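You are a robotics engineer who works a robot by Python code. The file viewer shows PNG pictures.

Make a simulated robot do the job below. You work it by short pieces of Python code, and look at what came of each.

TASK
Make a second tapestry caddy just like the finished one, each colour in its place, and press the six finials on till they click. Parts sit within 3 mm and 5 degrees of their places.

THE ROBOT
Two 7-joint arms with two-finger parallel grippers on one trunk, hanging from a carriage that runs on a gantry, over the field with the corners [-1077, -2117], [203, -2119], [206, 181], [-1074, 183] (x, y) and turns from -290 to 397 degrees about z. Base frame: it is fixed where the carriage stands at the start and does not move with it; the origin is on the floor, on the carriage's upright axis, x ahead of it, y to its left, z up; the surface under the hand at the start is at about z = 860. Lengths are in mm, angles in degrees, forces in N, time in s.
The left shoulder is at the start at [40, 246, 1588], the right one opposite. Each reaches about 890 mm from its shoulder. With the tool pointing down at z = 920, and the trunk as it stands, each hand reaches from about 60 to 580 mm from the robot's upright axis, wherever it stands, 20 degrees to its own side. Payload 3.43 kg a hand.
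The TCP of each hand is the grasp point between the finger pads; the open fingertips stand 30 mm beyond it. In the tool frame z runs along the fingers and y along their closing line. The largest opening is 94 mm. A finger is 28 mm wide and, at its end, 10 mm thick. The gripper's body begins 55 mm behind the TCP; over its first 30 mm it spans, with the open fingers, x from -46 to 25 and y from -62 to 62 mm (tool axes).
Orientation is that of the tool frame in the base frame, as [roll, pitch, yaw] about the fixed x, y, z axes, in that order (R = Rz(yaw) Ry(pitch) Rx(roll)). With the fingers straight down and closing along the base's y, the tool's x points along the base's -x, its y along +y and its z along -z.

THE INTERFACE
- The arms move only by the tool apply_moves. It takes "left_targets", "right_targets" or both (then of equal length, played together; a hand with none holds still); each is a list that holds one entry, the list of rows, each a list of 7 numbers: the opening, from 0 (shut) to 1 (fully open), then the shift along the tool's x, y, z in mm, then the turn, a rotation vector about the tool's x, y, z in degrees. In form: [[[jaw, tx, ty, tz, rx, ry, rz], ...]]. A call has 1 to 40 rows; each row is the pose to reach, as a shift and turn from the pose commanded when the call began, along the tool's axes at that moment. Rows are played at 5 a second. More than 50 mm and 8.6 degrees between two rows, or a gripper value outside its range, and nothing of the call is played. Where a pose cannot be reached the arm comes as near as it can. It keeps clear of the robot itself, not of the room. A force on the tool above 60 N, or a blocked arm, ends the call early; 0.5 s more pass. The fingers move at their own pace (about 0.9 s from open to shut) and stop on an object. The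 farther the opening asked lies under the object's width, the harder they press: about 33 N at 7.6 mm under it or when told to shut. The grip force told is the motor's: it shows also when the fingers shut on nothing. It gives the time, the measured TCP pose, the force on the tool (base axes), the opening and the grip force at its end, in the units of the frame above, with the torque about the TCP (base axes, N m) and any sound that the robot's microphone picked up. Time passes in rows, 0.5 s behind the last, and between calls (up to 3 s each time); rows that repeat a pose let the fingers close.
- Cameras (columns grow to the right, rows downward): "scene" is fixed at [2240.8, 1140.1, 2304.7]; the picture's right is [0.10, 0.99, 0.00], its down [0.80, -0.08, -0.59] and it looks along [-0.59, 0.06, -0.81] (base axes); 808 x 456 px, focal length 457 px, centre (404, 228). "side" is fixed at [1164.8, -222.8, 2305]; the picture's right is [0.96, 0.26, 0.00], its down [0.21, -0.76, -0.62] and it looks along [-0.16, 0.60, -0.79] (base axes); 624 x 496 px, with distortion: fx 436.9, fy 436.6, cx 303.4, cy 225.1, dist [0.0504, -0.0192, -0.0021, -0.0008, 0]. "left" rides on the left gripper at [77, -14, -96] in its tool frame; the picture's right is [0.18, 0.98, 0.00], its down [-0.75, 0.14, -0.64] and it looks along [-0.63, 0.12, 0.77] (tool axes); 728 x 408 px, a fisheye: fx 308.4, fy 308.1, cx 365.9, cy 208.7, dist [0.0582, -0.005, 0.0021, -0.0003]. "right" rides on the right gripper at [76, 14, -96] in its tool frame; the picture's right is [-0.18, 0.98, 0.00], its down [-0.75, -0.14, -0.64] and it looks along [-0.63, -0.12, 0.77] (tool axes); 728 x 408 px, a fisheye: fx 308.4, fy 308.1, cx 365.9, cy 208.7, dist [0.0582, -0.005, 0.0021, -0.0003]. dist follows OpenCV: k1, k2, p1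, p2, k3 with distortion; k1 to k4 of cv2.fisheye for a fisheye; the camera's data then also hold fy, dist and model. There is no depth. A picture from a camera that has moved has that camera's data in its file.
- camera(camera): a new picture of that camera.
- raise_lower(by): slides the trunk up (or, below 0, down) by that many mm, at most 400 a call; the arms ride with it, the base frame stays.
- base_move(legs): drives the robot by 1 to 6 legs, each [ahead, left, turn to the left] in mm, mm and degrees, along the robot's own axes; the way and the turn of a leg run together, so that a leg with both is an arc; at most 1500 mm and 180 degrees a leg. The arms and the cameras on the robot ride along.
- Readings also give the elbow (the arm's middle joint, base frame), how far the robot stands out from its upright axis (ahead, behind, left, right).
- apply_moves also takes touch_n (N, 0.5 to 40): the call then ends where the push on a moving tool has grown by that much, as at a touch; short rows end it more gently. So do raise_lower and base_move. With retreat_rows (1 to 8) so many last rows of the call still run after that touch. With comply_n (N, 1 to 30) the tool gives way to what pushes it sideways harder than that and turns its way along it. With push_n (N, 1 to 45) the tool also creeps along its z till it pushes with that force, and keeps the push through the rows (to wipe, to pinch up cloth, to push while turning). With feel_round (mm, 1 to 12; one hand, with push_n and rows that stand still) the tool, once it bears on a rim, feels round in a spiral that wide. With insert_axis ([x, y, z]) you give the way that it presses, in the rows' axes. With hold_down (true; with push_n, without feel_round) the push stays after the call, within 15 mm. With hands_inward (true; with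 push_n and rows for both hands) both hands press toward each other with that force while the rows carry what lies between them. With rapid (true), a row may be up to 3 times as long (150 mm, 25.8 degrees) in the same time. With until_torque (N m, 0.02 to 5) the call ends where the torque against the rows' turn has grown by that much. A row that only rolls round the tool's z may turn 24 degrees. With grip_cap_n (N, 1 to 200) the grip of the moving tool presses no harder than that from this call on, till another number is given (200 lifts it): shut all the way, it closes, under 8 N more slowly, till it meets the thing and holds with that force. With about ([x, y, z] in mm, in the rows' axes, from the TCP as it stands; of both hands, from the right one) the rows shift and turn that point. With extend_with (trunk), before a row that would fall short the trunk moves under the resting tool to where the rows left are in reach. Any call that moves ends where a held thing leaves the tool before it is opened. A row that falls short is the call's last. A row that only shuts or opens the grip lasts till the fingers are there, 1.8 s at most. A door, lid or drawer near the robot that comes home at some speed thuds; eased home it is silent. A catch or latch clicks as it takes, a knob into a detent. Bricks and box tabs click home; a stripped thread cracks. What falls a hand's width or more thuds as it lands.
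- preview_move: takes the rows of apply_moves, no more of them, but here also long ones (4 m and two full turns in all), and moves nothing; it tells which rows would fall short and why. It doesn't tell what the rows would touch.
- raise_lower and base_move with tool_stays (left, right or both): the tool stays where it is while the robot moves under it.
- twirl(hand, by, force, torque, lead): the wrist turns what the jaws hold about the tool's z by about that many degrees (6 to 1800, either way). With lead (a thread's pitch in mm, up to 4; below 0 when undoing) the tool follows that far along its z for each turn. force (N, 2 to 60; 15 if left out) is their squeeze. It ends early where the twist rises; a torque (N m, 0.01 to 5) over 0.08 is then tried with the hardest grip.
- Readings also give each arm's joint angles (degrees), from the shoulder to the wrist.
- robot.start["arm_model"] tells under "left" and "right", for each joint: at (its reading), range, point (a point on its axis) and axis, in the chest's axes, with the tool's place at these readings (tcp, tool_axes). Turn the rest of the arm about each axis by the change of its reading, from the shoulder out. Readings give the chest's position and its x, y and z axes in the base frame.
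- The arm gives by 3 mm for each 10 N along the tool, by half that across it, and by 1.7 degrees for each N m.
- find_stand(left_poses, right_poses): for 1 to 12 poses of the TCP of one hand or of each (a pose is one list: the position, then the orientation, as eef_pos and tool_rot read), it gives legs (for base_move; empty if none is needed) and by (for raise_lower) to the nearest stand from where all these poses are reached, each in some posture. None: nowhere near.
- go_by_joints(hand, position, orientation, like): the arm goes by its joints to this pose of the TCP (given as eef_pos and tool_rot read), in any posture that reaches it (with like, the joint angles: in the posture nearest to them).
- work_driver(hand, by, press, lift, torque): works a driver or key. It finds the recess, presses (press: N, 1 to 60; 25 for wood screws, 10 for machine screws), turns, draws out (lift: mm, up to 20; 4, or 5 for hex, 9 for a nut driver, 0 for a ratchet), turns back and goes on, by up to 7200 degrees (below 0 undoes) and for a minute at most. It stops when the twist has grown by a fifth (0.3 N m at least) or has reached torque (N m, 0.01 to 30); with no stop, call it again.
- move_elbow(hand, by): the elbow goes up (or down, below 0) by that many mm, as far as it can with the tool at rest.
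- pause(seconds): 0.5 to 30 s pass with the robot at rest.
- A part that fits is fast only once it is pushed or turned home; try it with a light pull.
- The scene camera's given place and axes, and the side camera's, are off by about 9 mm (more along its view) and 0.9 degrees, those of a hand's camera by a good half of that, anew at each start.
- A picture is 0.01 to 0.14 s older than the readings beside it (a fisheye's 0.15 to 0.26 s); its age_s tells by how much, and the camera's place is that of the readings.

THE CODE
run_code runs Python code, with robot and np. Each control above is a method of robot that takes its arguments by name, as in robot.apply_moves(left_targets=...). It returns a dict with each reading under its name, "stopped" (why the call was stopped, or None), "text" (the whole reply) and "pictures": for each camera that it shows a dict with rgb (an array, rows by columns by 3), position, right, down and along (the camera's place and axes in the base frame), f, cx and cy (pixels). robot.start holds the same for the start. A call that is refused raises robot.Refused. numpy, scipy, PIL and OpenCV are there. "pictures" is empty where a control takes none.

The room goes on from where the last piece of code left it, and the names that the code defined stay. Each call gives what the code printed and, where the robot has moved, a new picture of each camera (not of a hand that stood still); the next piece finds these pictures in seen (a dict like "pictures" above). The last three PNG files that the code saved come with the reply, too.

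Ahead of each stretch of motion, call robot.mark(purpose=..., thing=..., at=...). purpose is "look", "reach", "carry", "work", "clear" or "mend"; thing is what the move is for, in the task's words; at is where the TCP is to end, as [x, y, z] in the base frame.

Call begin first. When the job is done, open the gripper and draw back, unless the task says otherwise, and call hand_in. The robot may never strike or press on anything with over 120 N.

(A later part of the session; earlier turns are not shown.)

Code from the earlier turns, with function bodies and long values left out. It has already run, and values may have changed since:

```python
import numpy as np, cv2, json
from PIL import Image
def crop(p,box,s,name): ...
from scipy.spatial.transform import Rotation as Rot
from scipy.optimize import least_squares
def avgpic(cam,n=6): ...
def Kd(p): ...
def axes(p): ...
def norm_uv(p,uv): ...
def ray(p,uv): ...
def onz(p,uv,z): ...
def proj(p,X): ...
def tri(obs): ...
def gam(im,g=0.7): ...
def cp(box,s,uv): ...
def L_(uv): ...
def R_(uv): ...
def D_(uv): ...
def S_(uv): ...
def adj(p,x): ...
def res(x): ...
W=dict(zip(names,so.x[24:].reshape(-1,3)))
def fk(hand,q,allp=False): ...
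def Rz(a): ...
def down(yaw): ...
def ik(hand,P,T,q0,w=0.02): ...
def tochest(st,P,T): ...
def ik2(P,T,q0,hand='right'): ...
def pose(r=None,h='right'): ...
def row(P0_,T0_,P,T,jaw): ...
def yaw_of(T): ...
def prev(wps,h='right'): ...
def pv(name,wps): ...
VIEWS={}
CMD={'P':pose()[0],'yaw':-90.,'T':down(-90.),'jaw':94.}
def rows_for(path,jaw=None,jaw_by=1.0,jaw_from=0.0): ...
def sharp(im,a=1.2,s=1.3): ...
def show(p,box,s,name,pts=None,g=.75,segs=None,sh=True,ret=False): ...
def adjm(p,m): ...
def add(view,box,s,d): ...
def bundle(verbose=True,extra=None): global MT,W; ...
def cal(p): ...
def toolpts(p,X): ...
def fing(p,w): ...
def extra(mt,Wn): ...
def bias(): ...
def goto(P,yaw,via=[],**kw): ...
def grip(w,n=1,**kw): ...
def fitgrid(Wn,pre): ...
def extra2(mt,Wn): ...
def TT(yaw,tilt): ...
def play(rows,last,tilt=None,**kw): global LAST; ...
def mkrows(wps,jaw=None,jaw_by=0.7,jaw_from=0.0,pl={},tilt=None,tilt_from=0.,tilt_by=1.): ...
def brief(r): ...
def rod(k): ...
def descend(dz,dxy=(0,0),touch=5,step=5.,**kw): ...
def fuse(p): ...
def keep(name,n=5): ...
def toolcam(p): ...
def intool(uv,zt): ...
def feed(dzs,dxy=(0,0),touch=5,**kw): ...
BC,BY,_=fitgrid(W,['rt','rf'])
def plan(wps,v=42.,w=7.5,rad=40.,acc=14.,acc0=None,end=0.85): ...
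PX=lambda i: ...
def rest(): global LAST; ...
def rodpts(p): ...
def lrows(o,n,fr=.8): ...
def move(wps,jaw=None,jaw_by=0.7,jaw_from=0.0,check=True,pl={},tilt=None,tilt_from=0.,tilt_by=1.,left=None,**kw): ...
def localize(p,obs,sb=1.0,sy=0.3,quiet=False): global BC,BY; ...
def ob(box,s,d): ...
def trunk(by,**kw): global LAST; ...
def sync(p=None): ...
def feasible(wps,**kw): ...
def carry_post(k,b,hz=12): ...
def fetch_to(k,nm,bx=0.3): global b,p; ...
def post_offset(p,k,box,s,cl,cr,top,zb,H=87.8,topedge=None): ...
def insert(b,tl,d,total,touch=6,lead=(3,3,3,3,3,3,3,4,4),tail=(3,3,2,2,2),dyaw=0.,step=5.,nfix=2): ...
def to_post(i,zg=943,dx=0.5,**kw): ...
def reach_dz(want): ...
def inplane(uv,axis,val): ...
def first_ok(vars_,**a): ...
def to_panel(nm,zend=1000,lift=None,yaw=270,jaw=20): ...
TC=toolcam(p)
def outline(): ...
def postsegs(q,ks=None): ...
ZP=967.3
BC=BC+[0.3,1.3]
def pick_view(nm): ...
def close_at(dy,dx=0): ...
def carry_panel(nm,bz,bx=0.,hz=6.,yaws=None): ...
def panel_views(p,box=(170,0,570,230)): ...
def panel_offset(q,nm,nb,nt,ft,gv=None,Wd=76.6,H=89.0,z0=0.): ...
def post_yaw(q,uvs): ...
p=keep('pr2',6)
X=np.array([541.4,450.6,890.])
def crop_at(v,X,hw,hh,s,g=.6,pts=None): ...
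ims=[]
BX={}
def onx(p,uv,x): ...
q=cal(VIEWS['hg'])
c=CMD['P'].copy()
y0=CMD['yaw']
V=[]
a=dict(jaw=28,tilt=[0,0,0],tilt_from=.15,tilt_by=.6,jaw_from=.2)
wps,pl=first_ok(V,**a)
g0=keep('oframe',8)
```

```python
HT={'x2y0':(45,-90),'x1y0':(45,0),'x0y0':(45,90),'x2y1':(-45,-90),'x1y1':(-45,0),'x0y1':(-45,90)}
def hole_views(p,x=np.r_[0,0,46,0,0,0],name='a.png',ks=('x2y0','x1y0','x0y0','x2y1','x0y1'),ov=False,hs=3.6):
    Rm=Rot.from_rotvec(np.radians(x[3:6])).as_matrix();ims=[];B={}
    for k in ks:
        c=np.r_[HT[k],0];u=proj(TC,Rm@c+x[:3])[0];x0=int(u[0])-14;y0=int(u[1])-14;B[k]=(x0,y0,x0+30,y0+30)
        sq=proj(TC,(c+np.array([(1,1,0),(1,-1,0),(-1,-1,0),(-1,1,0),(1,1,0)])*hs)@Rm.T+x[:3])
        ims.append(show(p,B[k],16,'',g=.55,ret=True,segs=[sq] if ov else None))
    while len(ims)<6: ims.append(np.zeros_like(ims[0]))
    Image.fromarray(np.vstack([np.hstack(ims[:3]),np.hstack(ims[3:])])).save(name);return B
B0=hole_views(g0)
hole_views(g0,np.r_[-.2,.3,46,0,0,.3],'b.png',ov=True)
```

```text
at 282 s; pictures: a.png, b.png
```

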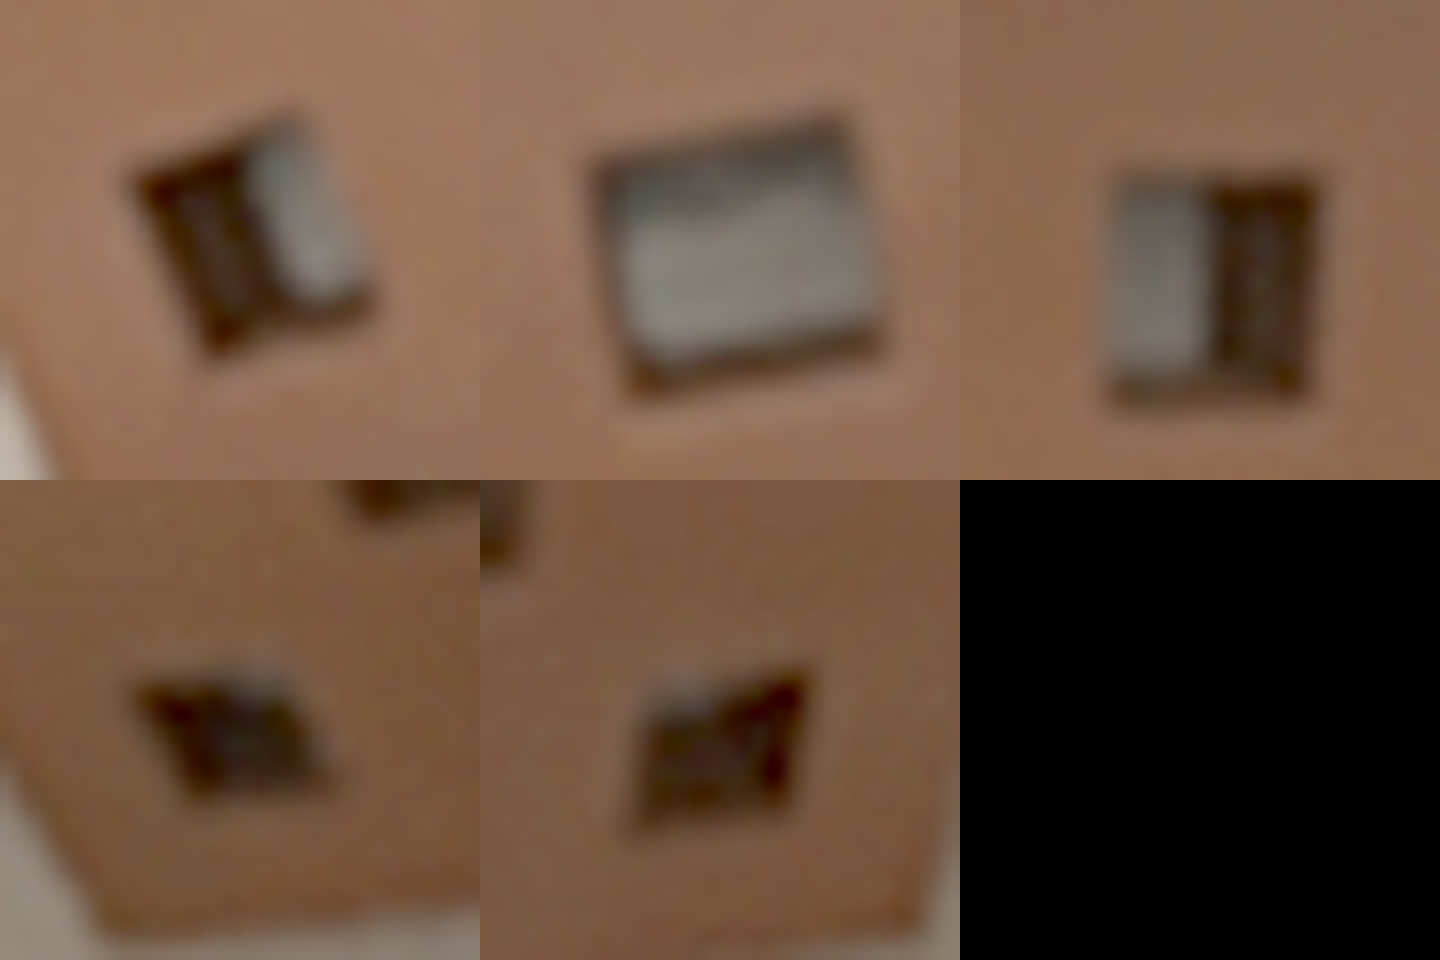

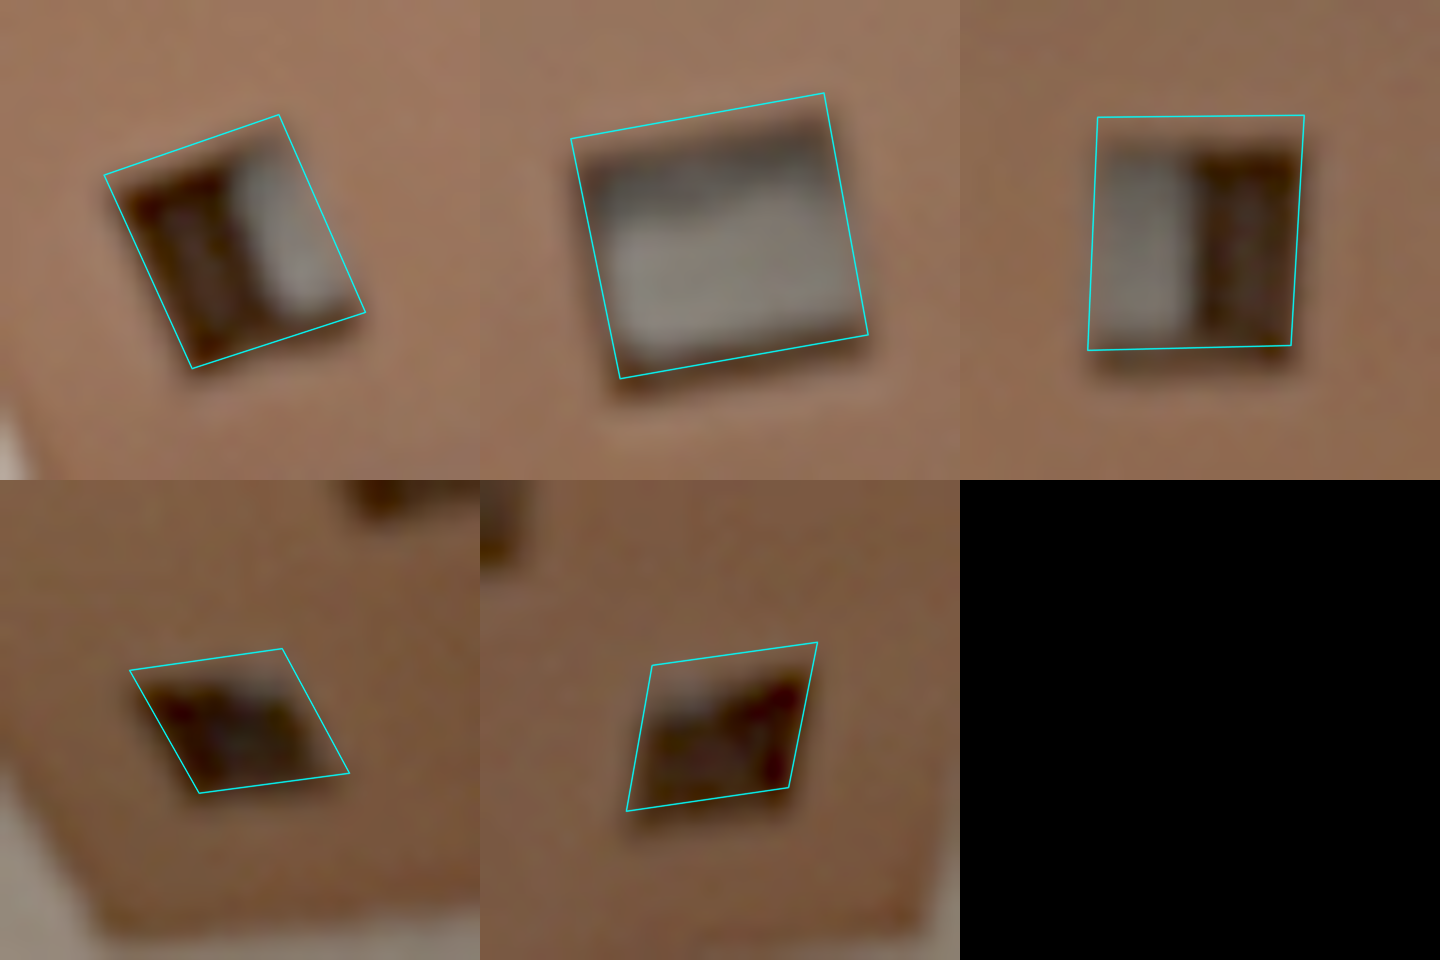

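```python
def frame_fit(B,uvs,x0=np.r_[0,0,46,0,0,0]):
    ks=list(B);U=[]
    for i,k in enumerate(ks): U.append(cp(B[k],16,(uvs[i][0]-480*(i%3),uvs[i][1]-480*(i//3))))
    H=np.array([np.r_[HT[k],0] for k in ks])
    f=lambda x:(proj(TC,H@Rot.from_rotvec(np.radians(x[3:6])).as_matrix().T+x[:3])-np.array(U)).ravel()
    s=least_squares(f,x0);print('frame in tool',s.x.round(2),'res px',s.fun.round(2));return s.x
xf=frame_fit(B0,[(250,238),(736,258),(1216,288),(232,735),(722,750)])
grip(0,3)
c=CMD['P'].copy()
yw=-90+BY;hz=986+28+6.5+46
tg=np.r_[BC+Rz(BY)[:2,:2]@[0,14],hz]
robot.mark(purpose="carry",thing="top frame onto the rods",at=[float(BC[0]),float(BC[1]),1020.])
V=[]
for yv in (451,470,430):
    V.append(([(c[0],c[1],985,-90),(640,yv,hz-8,-90.5),(790,.5*(yv+tg[1])+10,hz+6,-92),(tg[0],tg[1],hz,yw)],dict(v=42,rad=[35,60,60],acc=6,acc0=6)))
wps,pl=first_ok(V);move(wps,pl=pl)
rest()
p=keep('cf',10)
show(p,(130,0,630,270),3,'b.png',g=.6,pts=rodpts(p))
B1=hole_views(p,xf)
```

```text
frame in tool [-0.68  0.13 45.55 -0.09 -0.17  0.4 ] res px [-0.06  0.04  0.01 -0.15 -0.01 -0.    0.16  0.02 -0.11  0.11]
t=283.4; eef_pos=[542.0, 450.4, 917.7]; tool_rot=[-180.0, -0.1, -89.7]; force=[-0.1, 1.1, 0.4]; ft_torque=[0.03, 0.09, -0.03]; grip_width=7.0; grip_force=33.5; joint angles=[9.0, 61.3, -50.4, 105.6, -58.2, -37.6, 109.7]; chest position=[200.8, 176.4, 1486.3]
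  meas-cmd [ 0.2 -0.6  0.7]
variant 0 [[542.0, 451.0, 985.0, -90.0], [640.0, 451.0, 1058.0, -90.0], [790.0, 418.0, 1072.0, -92.0], [927.0, 364.0, 1066.0, -93.0]]
t=287.4; eef_pos=[927.5, 366.2, 1067.6]; tool_rot=[-179.5, -0.2, -92.6]; force=[-0.1, 0.1, -0.3]; ft_torque=[-0.02, -0.01, 0.0]; grip_width=7.0; grip_force=33.5; joint angles=[3.3, 105.1, -62.6, 84.7, -31.9, 19.2, 88.9]; chest position=[200.7, 176.4, 1486.3]
  meas-cmd [0.3 2.1 1.1]
at 288 s; pictures: scene, right, side, b.png, a.png
```

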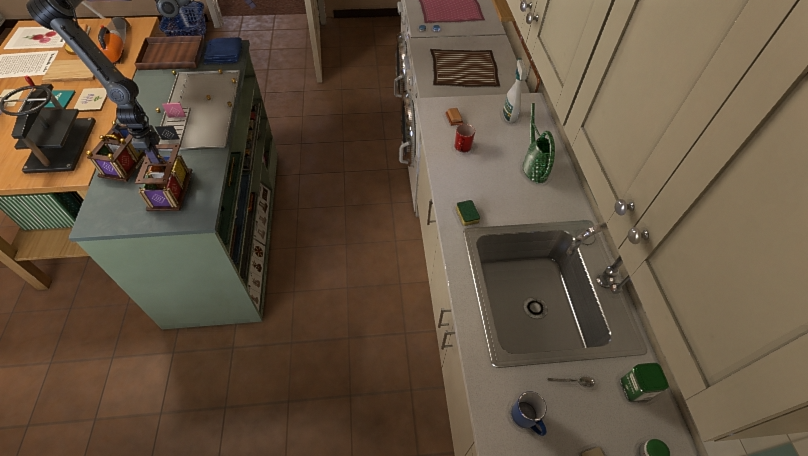

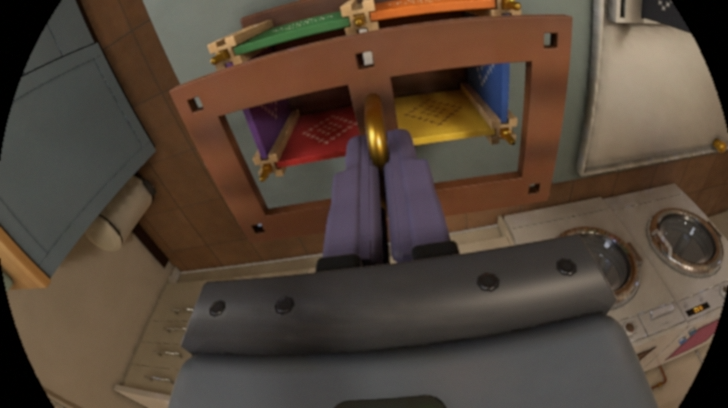

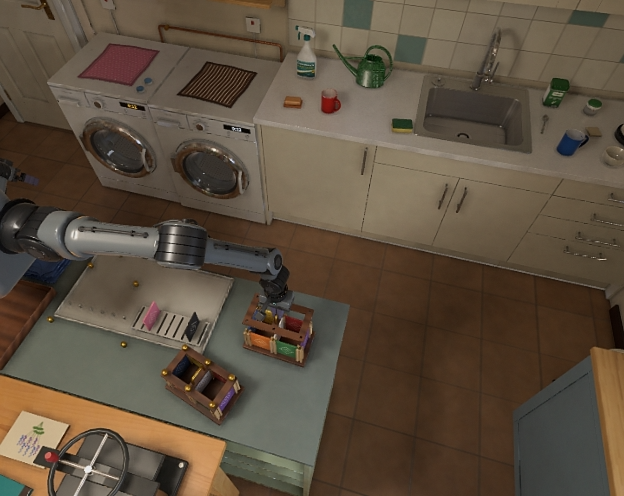

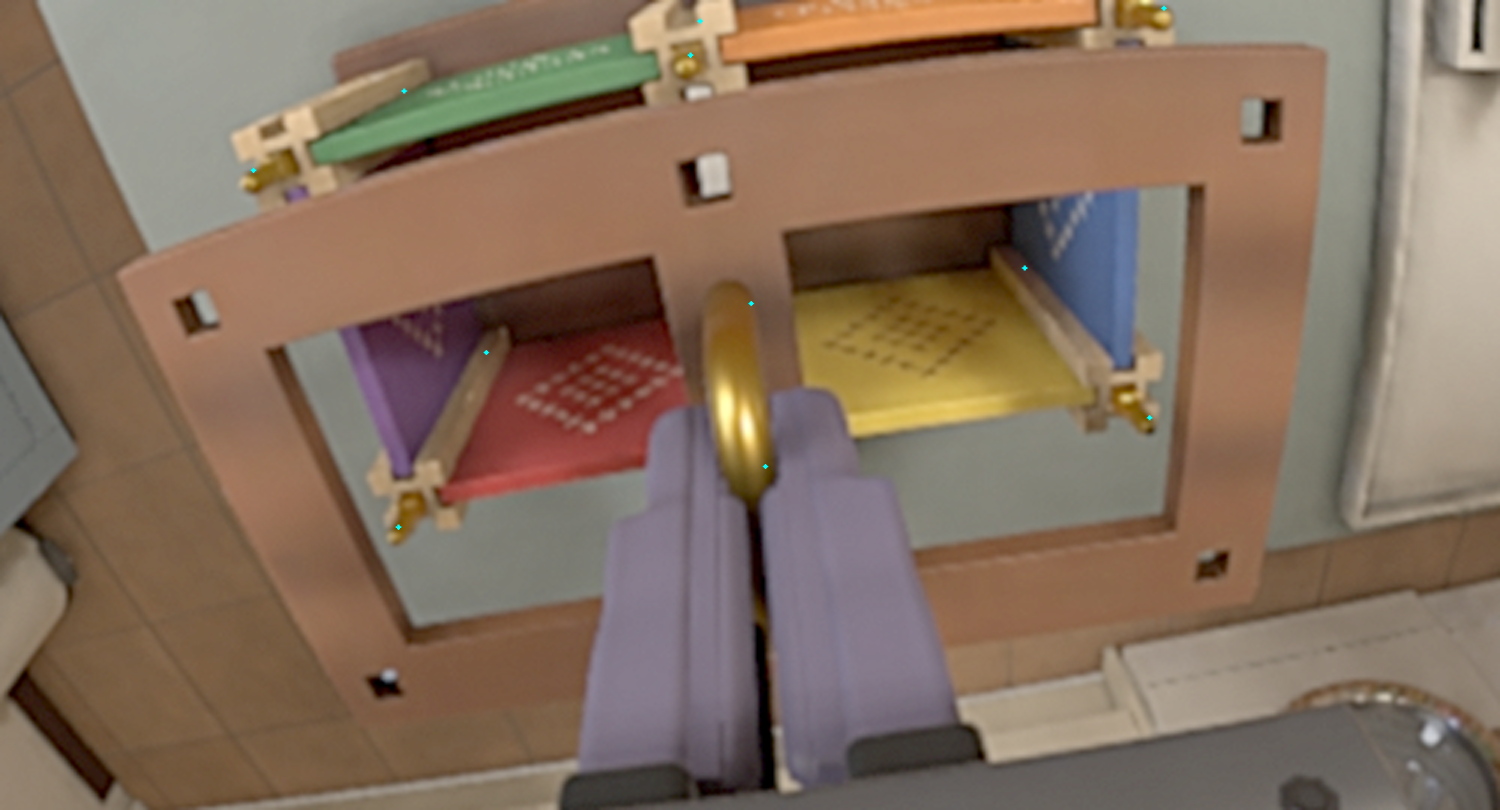

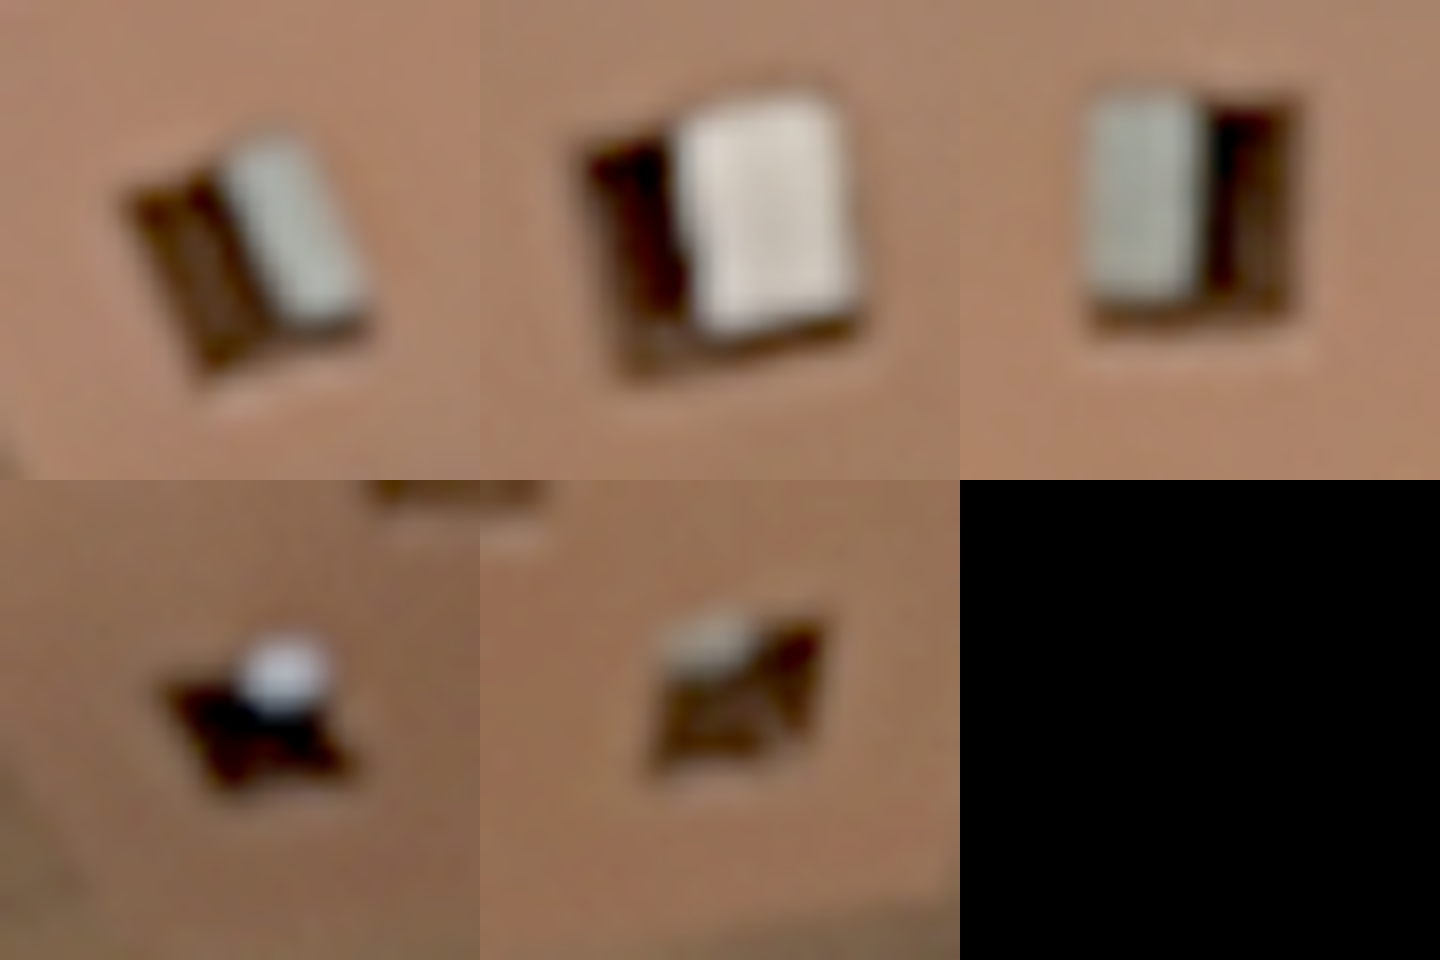

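```python
xf=frame_fit(B1,[(243,252),(720,236),(1195,210),(258,718),(742,692)],xf)
q=localize(p,ob((130,0),3,{'tx2y0':(250,182),'tx1y0':(687,66),'tx0y0':(1161,19),'tx2y1':(396,536),'tx0y1':(1147,426)}),sb=2)
def pin_views(q,ks,name='a.png',ov=True):
    ims=[];B={};Rm=Rz(BY)[:2,:2]
    for k in ks:
        u=proj(cal(q),np.r_[rod(k),976])[0];x0=int(np.clip(u[0]-20,0,688));y0=int(np.clip(u[1]-20,0,368));B[k]=(x0,y0,x0+40,y0+40)
        sq=[proj(cal(q),np.c_[rod(k)+np.array([(1,1),(1,-1),(-1,-1),(-1,1),(1,1)])*3@Rm.T,np.full(5,z)]) for z in (ZP,972.5)]
        ims.append(show(q,B[k],12,'',g=.55,ret=True,segs=postsegs(q,[k])+sq if ov else None,pts=proj(cal(q),np.r_[rod(k),983.6]) if ov else None))
    while len(ims)<6: ims.append(np.zeros_like(ims[0]))
    Image.fromarray(np.vstack([np.hstack(ims[:3]),np.hstack(ims[3:])])).save(name);return B
ks=['x2y0','x1y0','x0y0','x2y1','x0y1']
BP=pin_views(q,ks,'a.png',False);pin_views(q,ks,'b.png')
```

```text
frame in tool [-0.55  0.5  45.88 -0.13 -0.06 -0.1 ] res px [ 0.1   0.04 -0.09 -0.17  0.16 -0.06  0.1   0.13 -0.28  0.08]
pose fix [-0.01 -0.02 -0.5   0.    0.01 -0.  ] base shift [1.02 1.95 0.03] -> [927.5 352. ] -3.07 resid px [ 0.3 -0.2 -0.1  0.2 -0.1 -0.2  0.3 -0.1 -0.3  0.1]
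at 288 s; pictures: a.png, b.png
```

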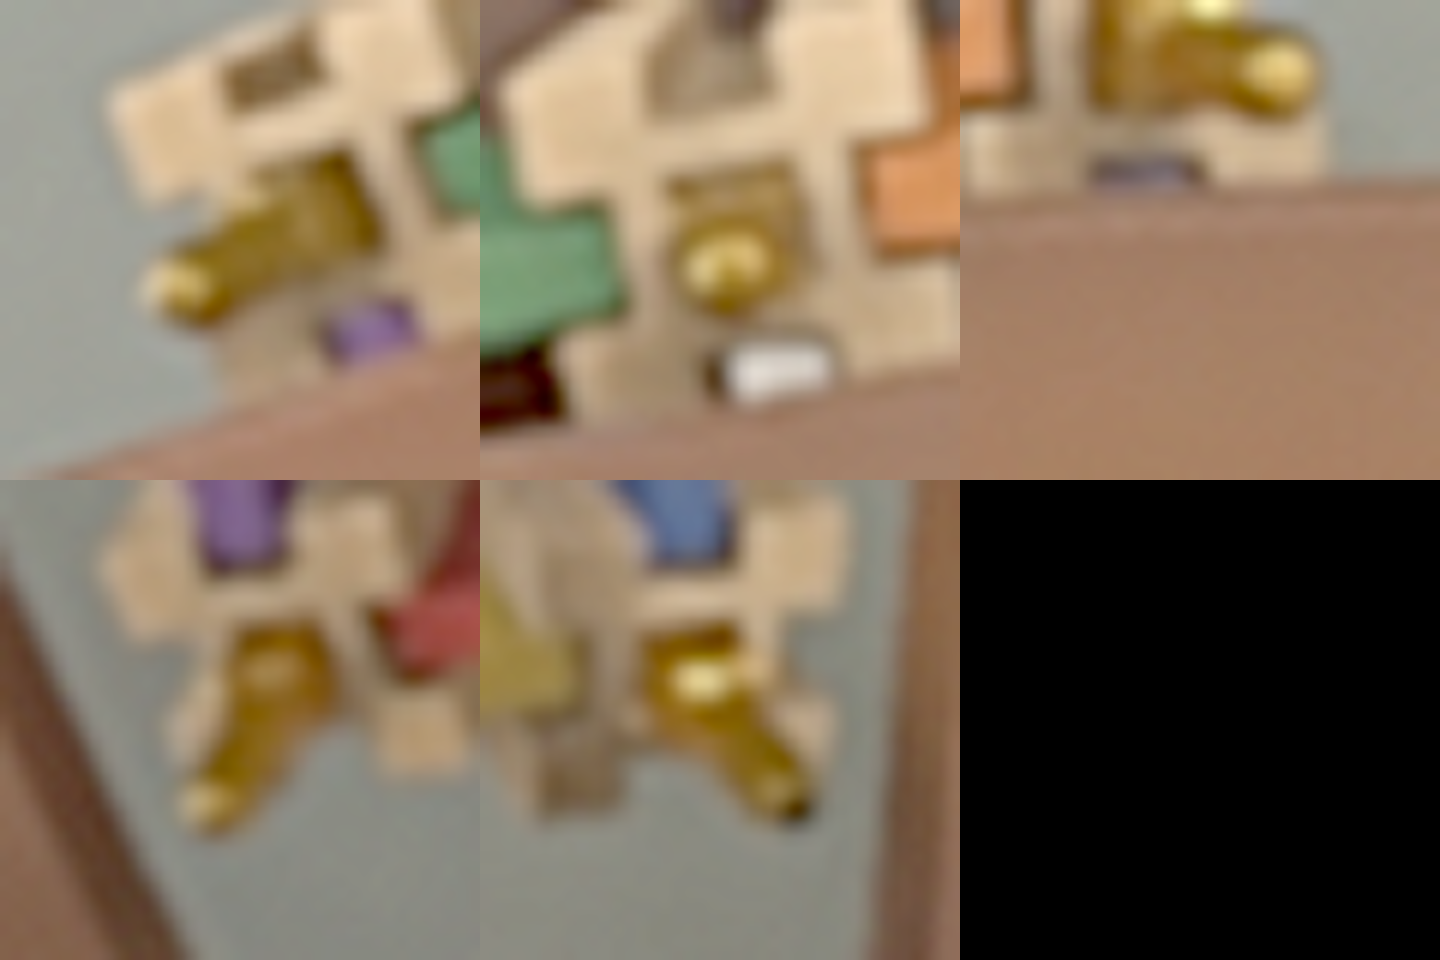

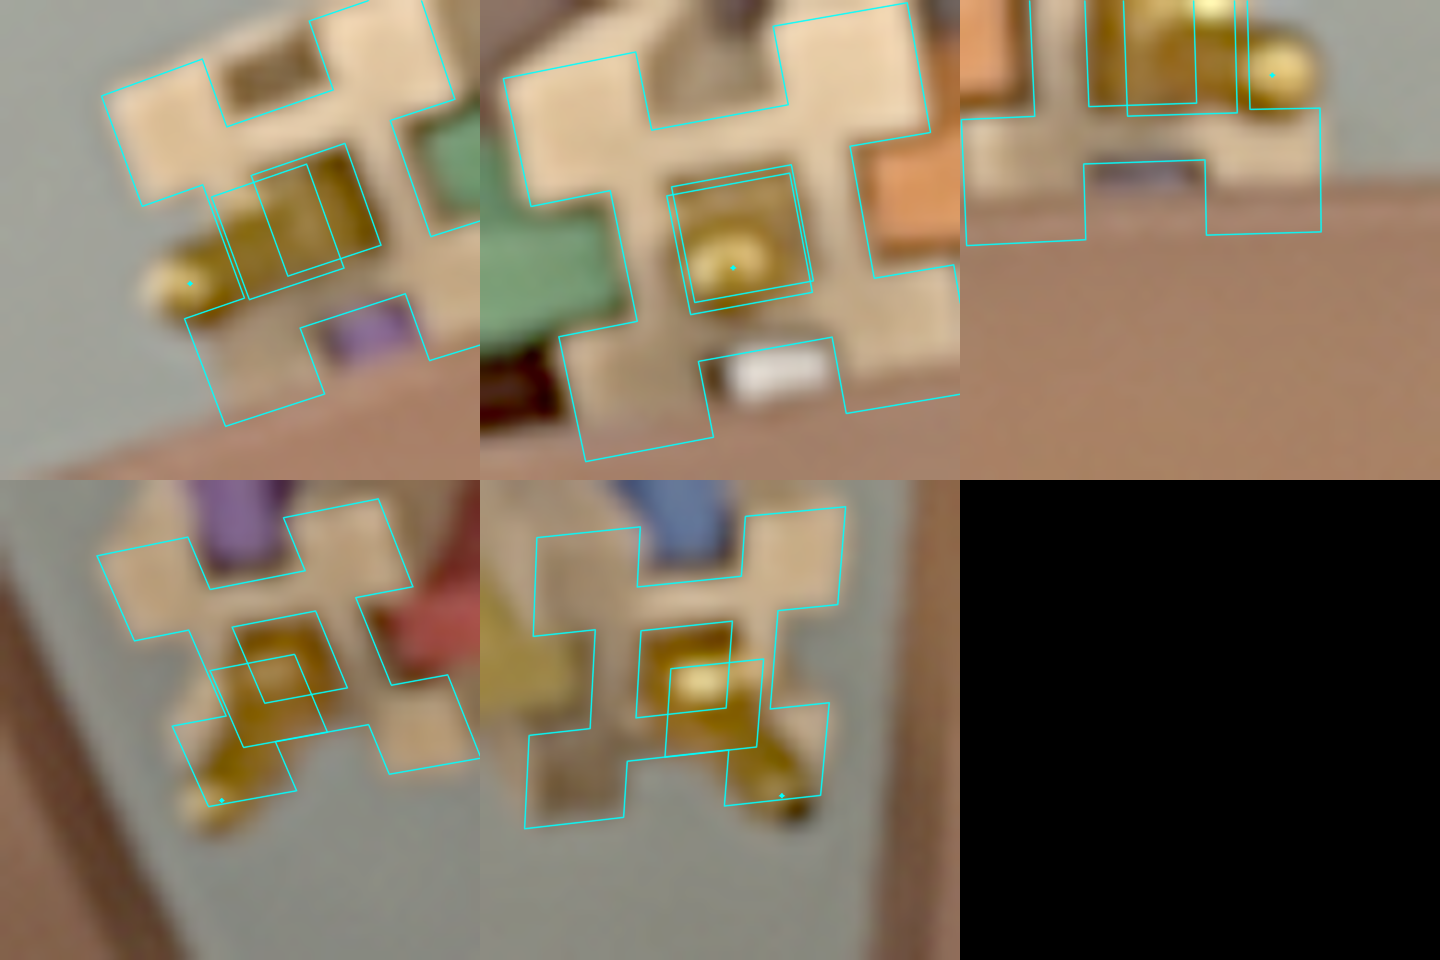

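```python
def frame_target(xf,ztop):
    Rm=Rot.from_rotvec(np.radians(xf[3:6])).as_matrix();T=down(-90+BY)@Rm.T
    return np.r_[BC,ztop]-T@xf[:3],T
def rel_rows(q,Pt,Tt,fs):
    # fs: list of (fraction of the sideways way and turn, fraction of the way down)
    rv=Rot.from_matrix(q['T'].T@Tt).as_rotvec();dP=Pt-q['P'];rows=[]
    for a,b in fs:
        rows.append(row(q['P'],q['T'],q['P']+dP*[a,a,b],q['T']@Rot.from_rotvec(rv*a).as_matrix(),CMD['jaw']))
    return rows
def play_rel(rows,**kw):
    r=rows[-1];Pn=CMD['P']+CMD['T']@r[1:4];Tn=CMD['T']@Rot.from_rotvec(np.radians(r[4:7])).as_matrix()
    yw=CMD['yaw']+(yaw_of(Tn)-CMD['yaw']+180)%360-180;tl=np.degrees(Rot.from_matrix(down(yw).T@Tn).as_rotvec())
    t=robot.preview_move(right_targets=[rows])['text']
    if 'every row' not in t: raise RuntimeError(t)
    return play(rows,np.r_[Pn,yw],tilt=tl,**kw)
Pt,Tt=frame_target(xf,990+6.5)
rows=rel_rows(q,Pt,Tt,[(.25,.1),(.6,.32),(.88,.6),(1,.85),(1,1)])
print(np.round(rows[-1],2),Pt,q['P'])
play_rel(rows)
rest()
p=keep('cf2',10)
print('off',(p['P']-Pt).round(2),np.degrees(Rot.from_matrix(Tt.T@p['T']).as_rotvec()).round(2))
show(p,(130,0,630,270),3,'b.png',g=.6,pts=rodpts(p),segs=postsegs(p))
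B2=hole_views(p,xf)
show(p,(130,0,630,270),3,'c.png',g=.6)
```

```text
[ 0.   13.46 -1.57 24.98 -0.29 -0.17  0.5 ] [ 927.83633123  351.52424822 1042.38313278] [ 926.71919399  365.1548657  1067.30050582]
t=289.2; eef_pos=[927.9, 352.9, 1042.1]; tool_rot=[179.8, -0.2, -93.2]; force=[0.9, -0.1, -1.3]; ft_torque=[0.0, 0.0, 0.02]; grip_width=7.0; grip_force=33.9; joint angles=[2.9, 102.2, -65.0, 82.3, -29.2, 19.1, 88.7]; chest position=[200.7, 176.4, 1486.3]
  meas-cmd [-0.2  2.4  0.6]
off [-0.16  0.89 -0.76] [-0.32  0.17  0.04]
at 290 s; pictures: scene, right, side, b.png, a.png, c.png
```

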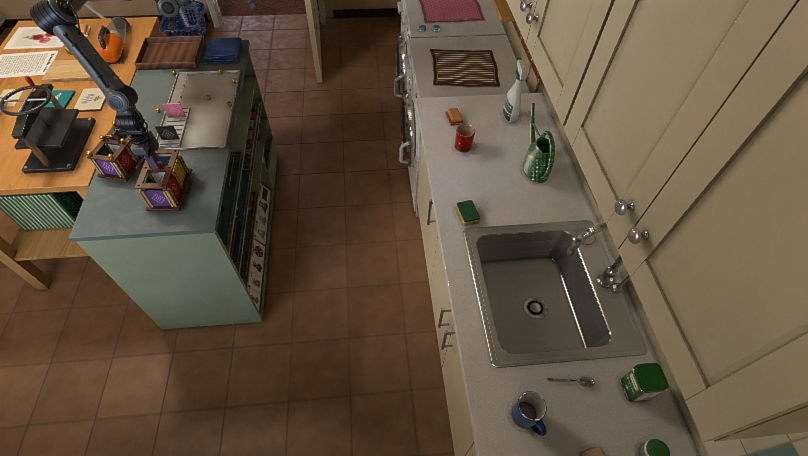

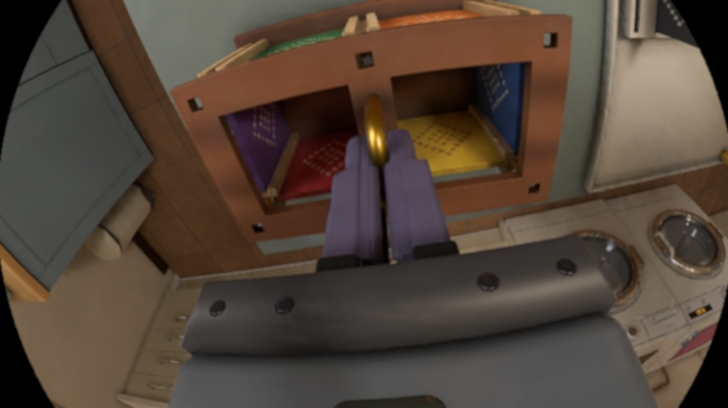

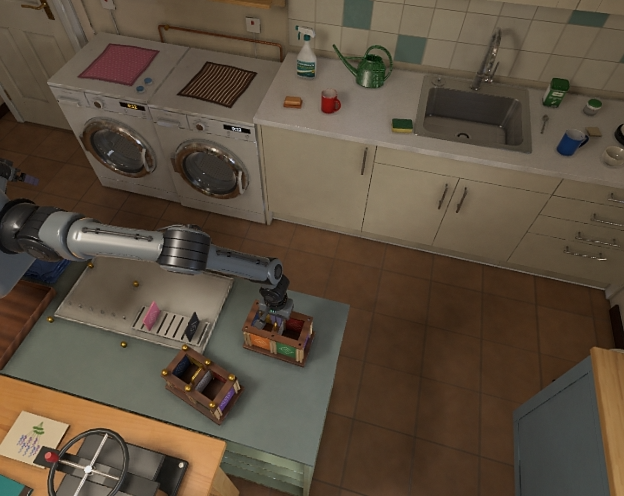

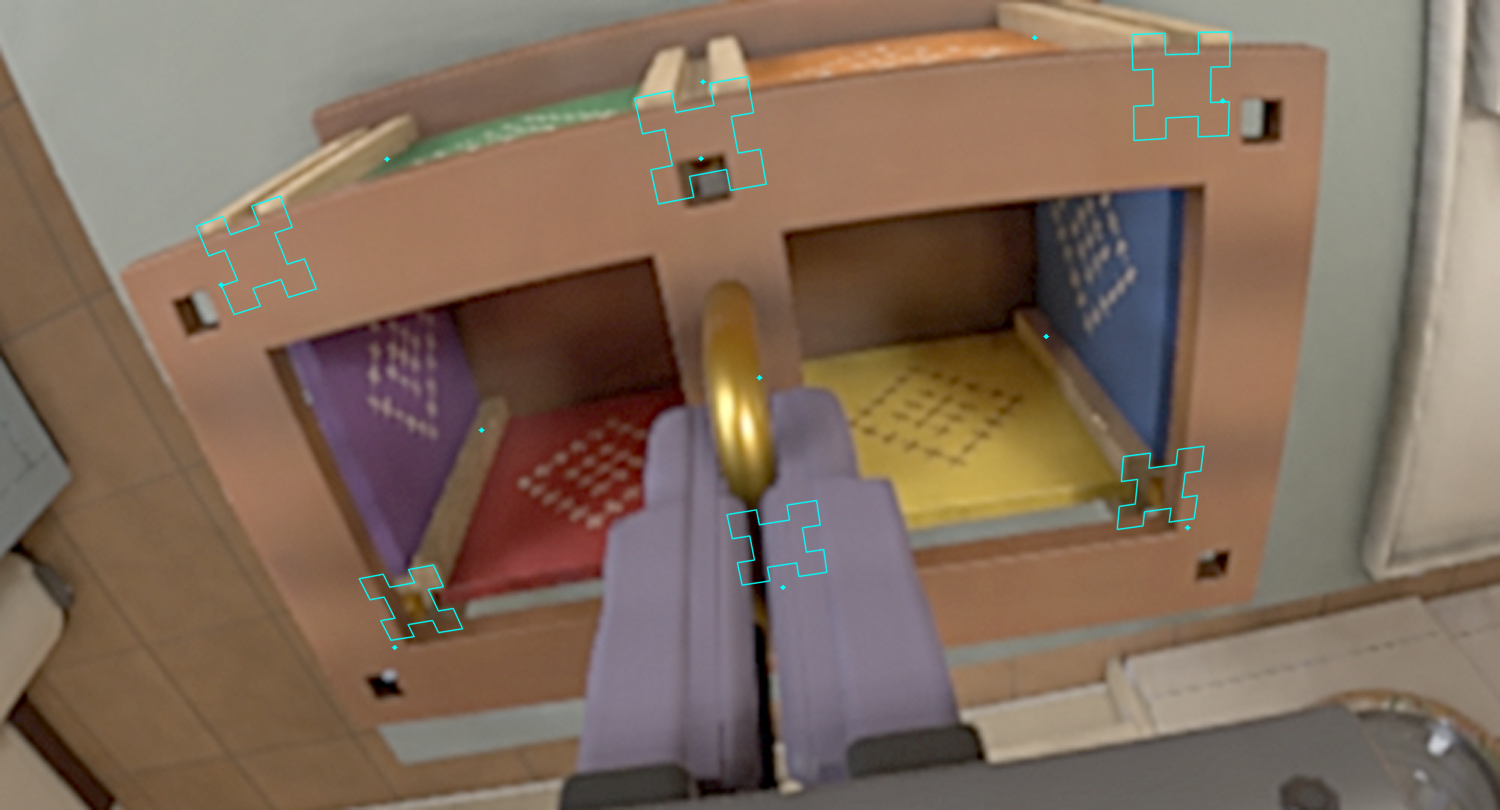

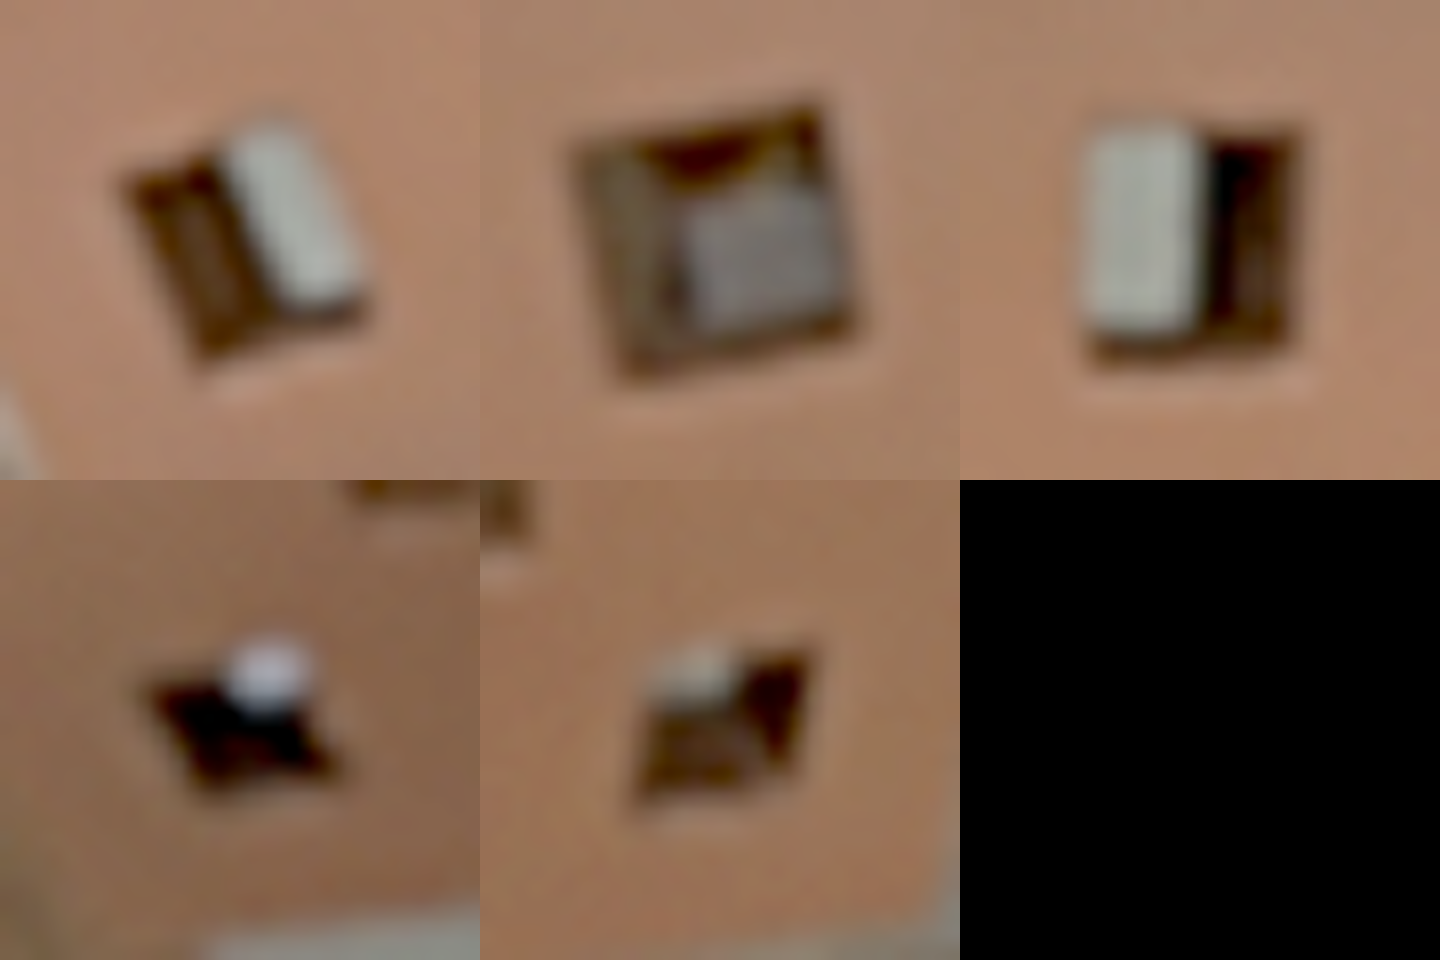

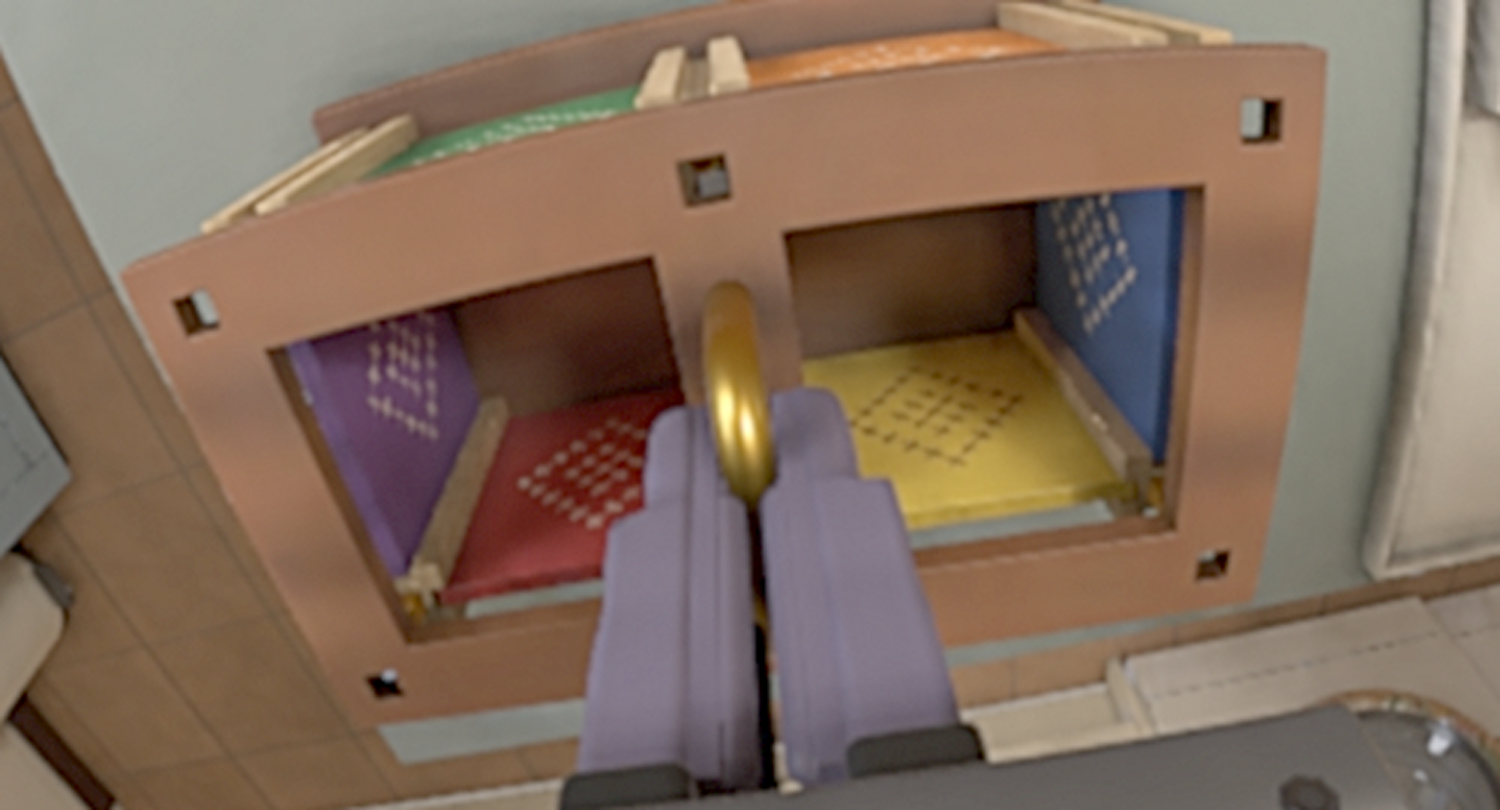

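```python
Pt,Tt=frame_target(xf,967.3+6.5-4)
Pt=Pt+[-.1,.15,0]
tot=p['P'][2]-Pt[2];dz=np.cumsum([1.5,2,2.5,3,3,2.5,2,2,2,2,2,2]);dz=dz/dz[-1]
rows=rel_rows(p,Pt,Tt,[(min(1,(i+1)/2),b) for i,b in enumerate(dz)])
print(np.round(rows[-1],2))
play_rel(rows,touch_n=5)
rest()
p=keep('cf3',10)
print('frame top z',(p['P']+p['T']@xf[:3]).round(2))
show(p,(130,0,630,270),3,'b.png',g=.6,pts=rodpts(p))
B3=hole_views(p,xf)
```

```text
[ 0.    0.63 -0.18 25.94  0.32 -0.17 -0.04]
t=292.7; eef_pos=[928.7, 350.3, 1020.4]; tool_rot=[-179.7, 0.0, -93.2]; force=[-1.1, -0.2, -0.3]; ft_torque=[-0.02, -0.05, -0.01]; grip_width=7.0; grip_force=33.3; joint angles=[2.5, 99.2, -65.1, 80.0, -28.6, 17.7, 87.9]; chest position=[200.7, 176.4, 1486.3]
  >> stopped in row 12 (right hand): the force on the tool changed by as much as was asked; the commanded pose now lies on the row's line, as far along as the tool got ["stopped in row 12 (right hand): the force on the tool changed by as much as was asked; the commanded pose now lies on the row's line, as far along as the tool got"]
  (command reset to the measured place; was off by [0.6 0.3 4.8] )
frame top z [927.14 351.24 975.08]
at 293 s; pictures: scene, right, side, b.png, a.png
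```

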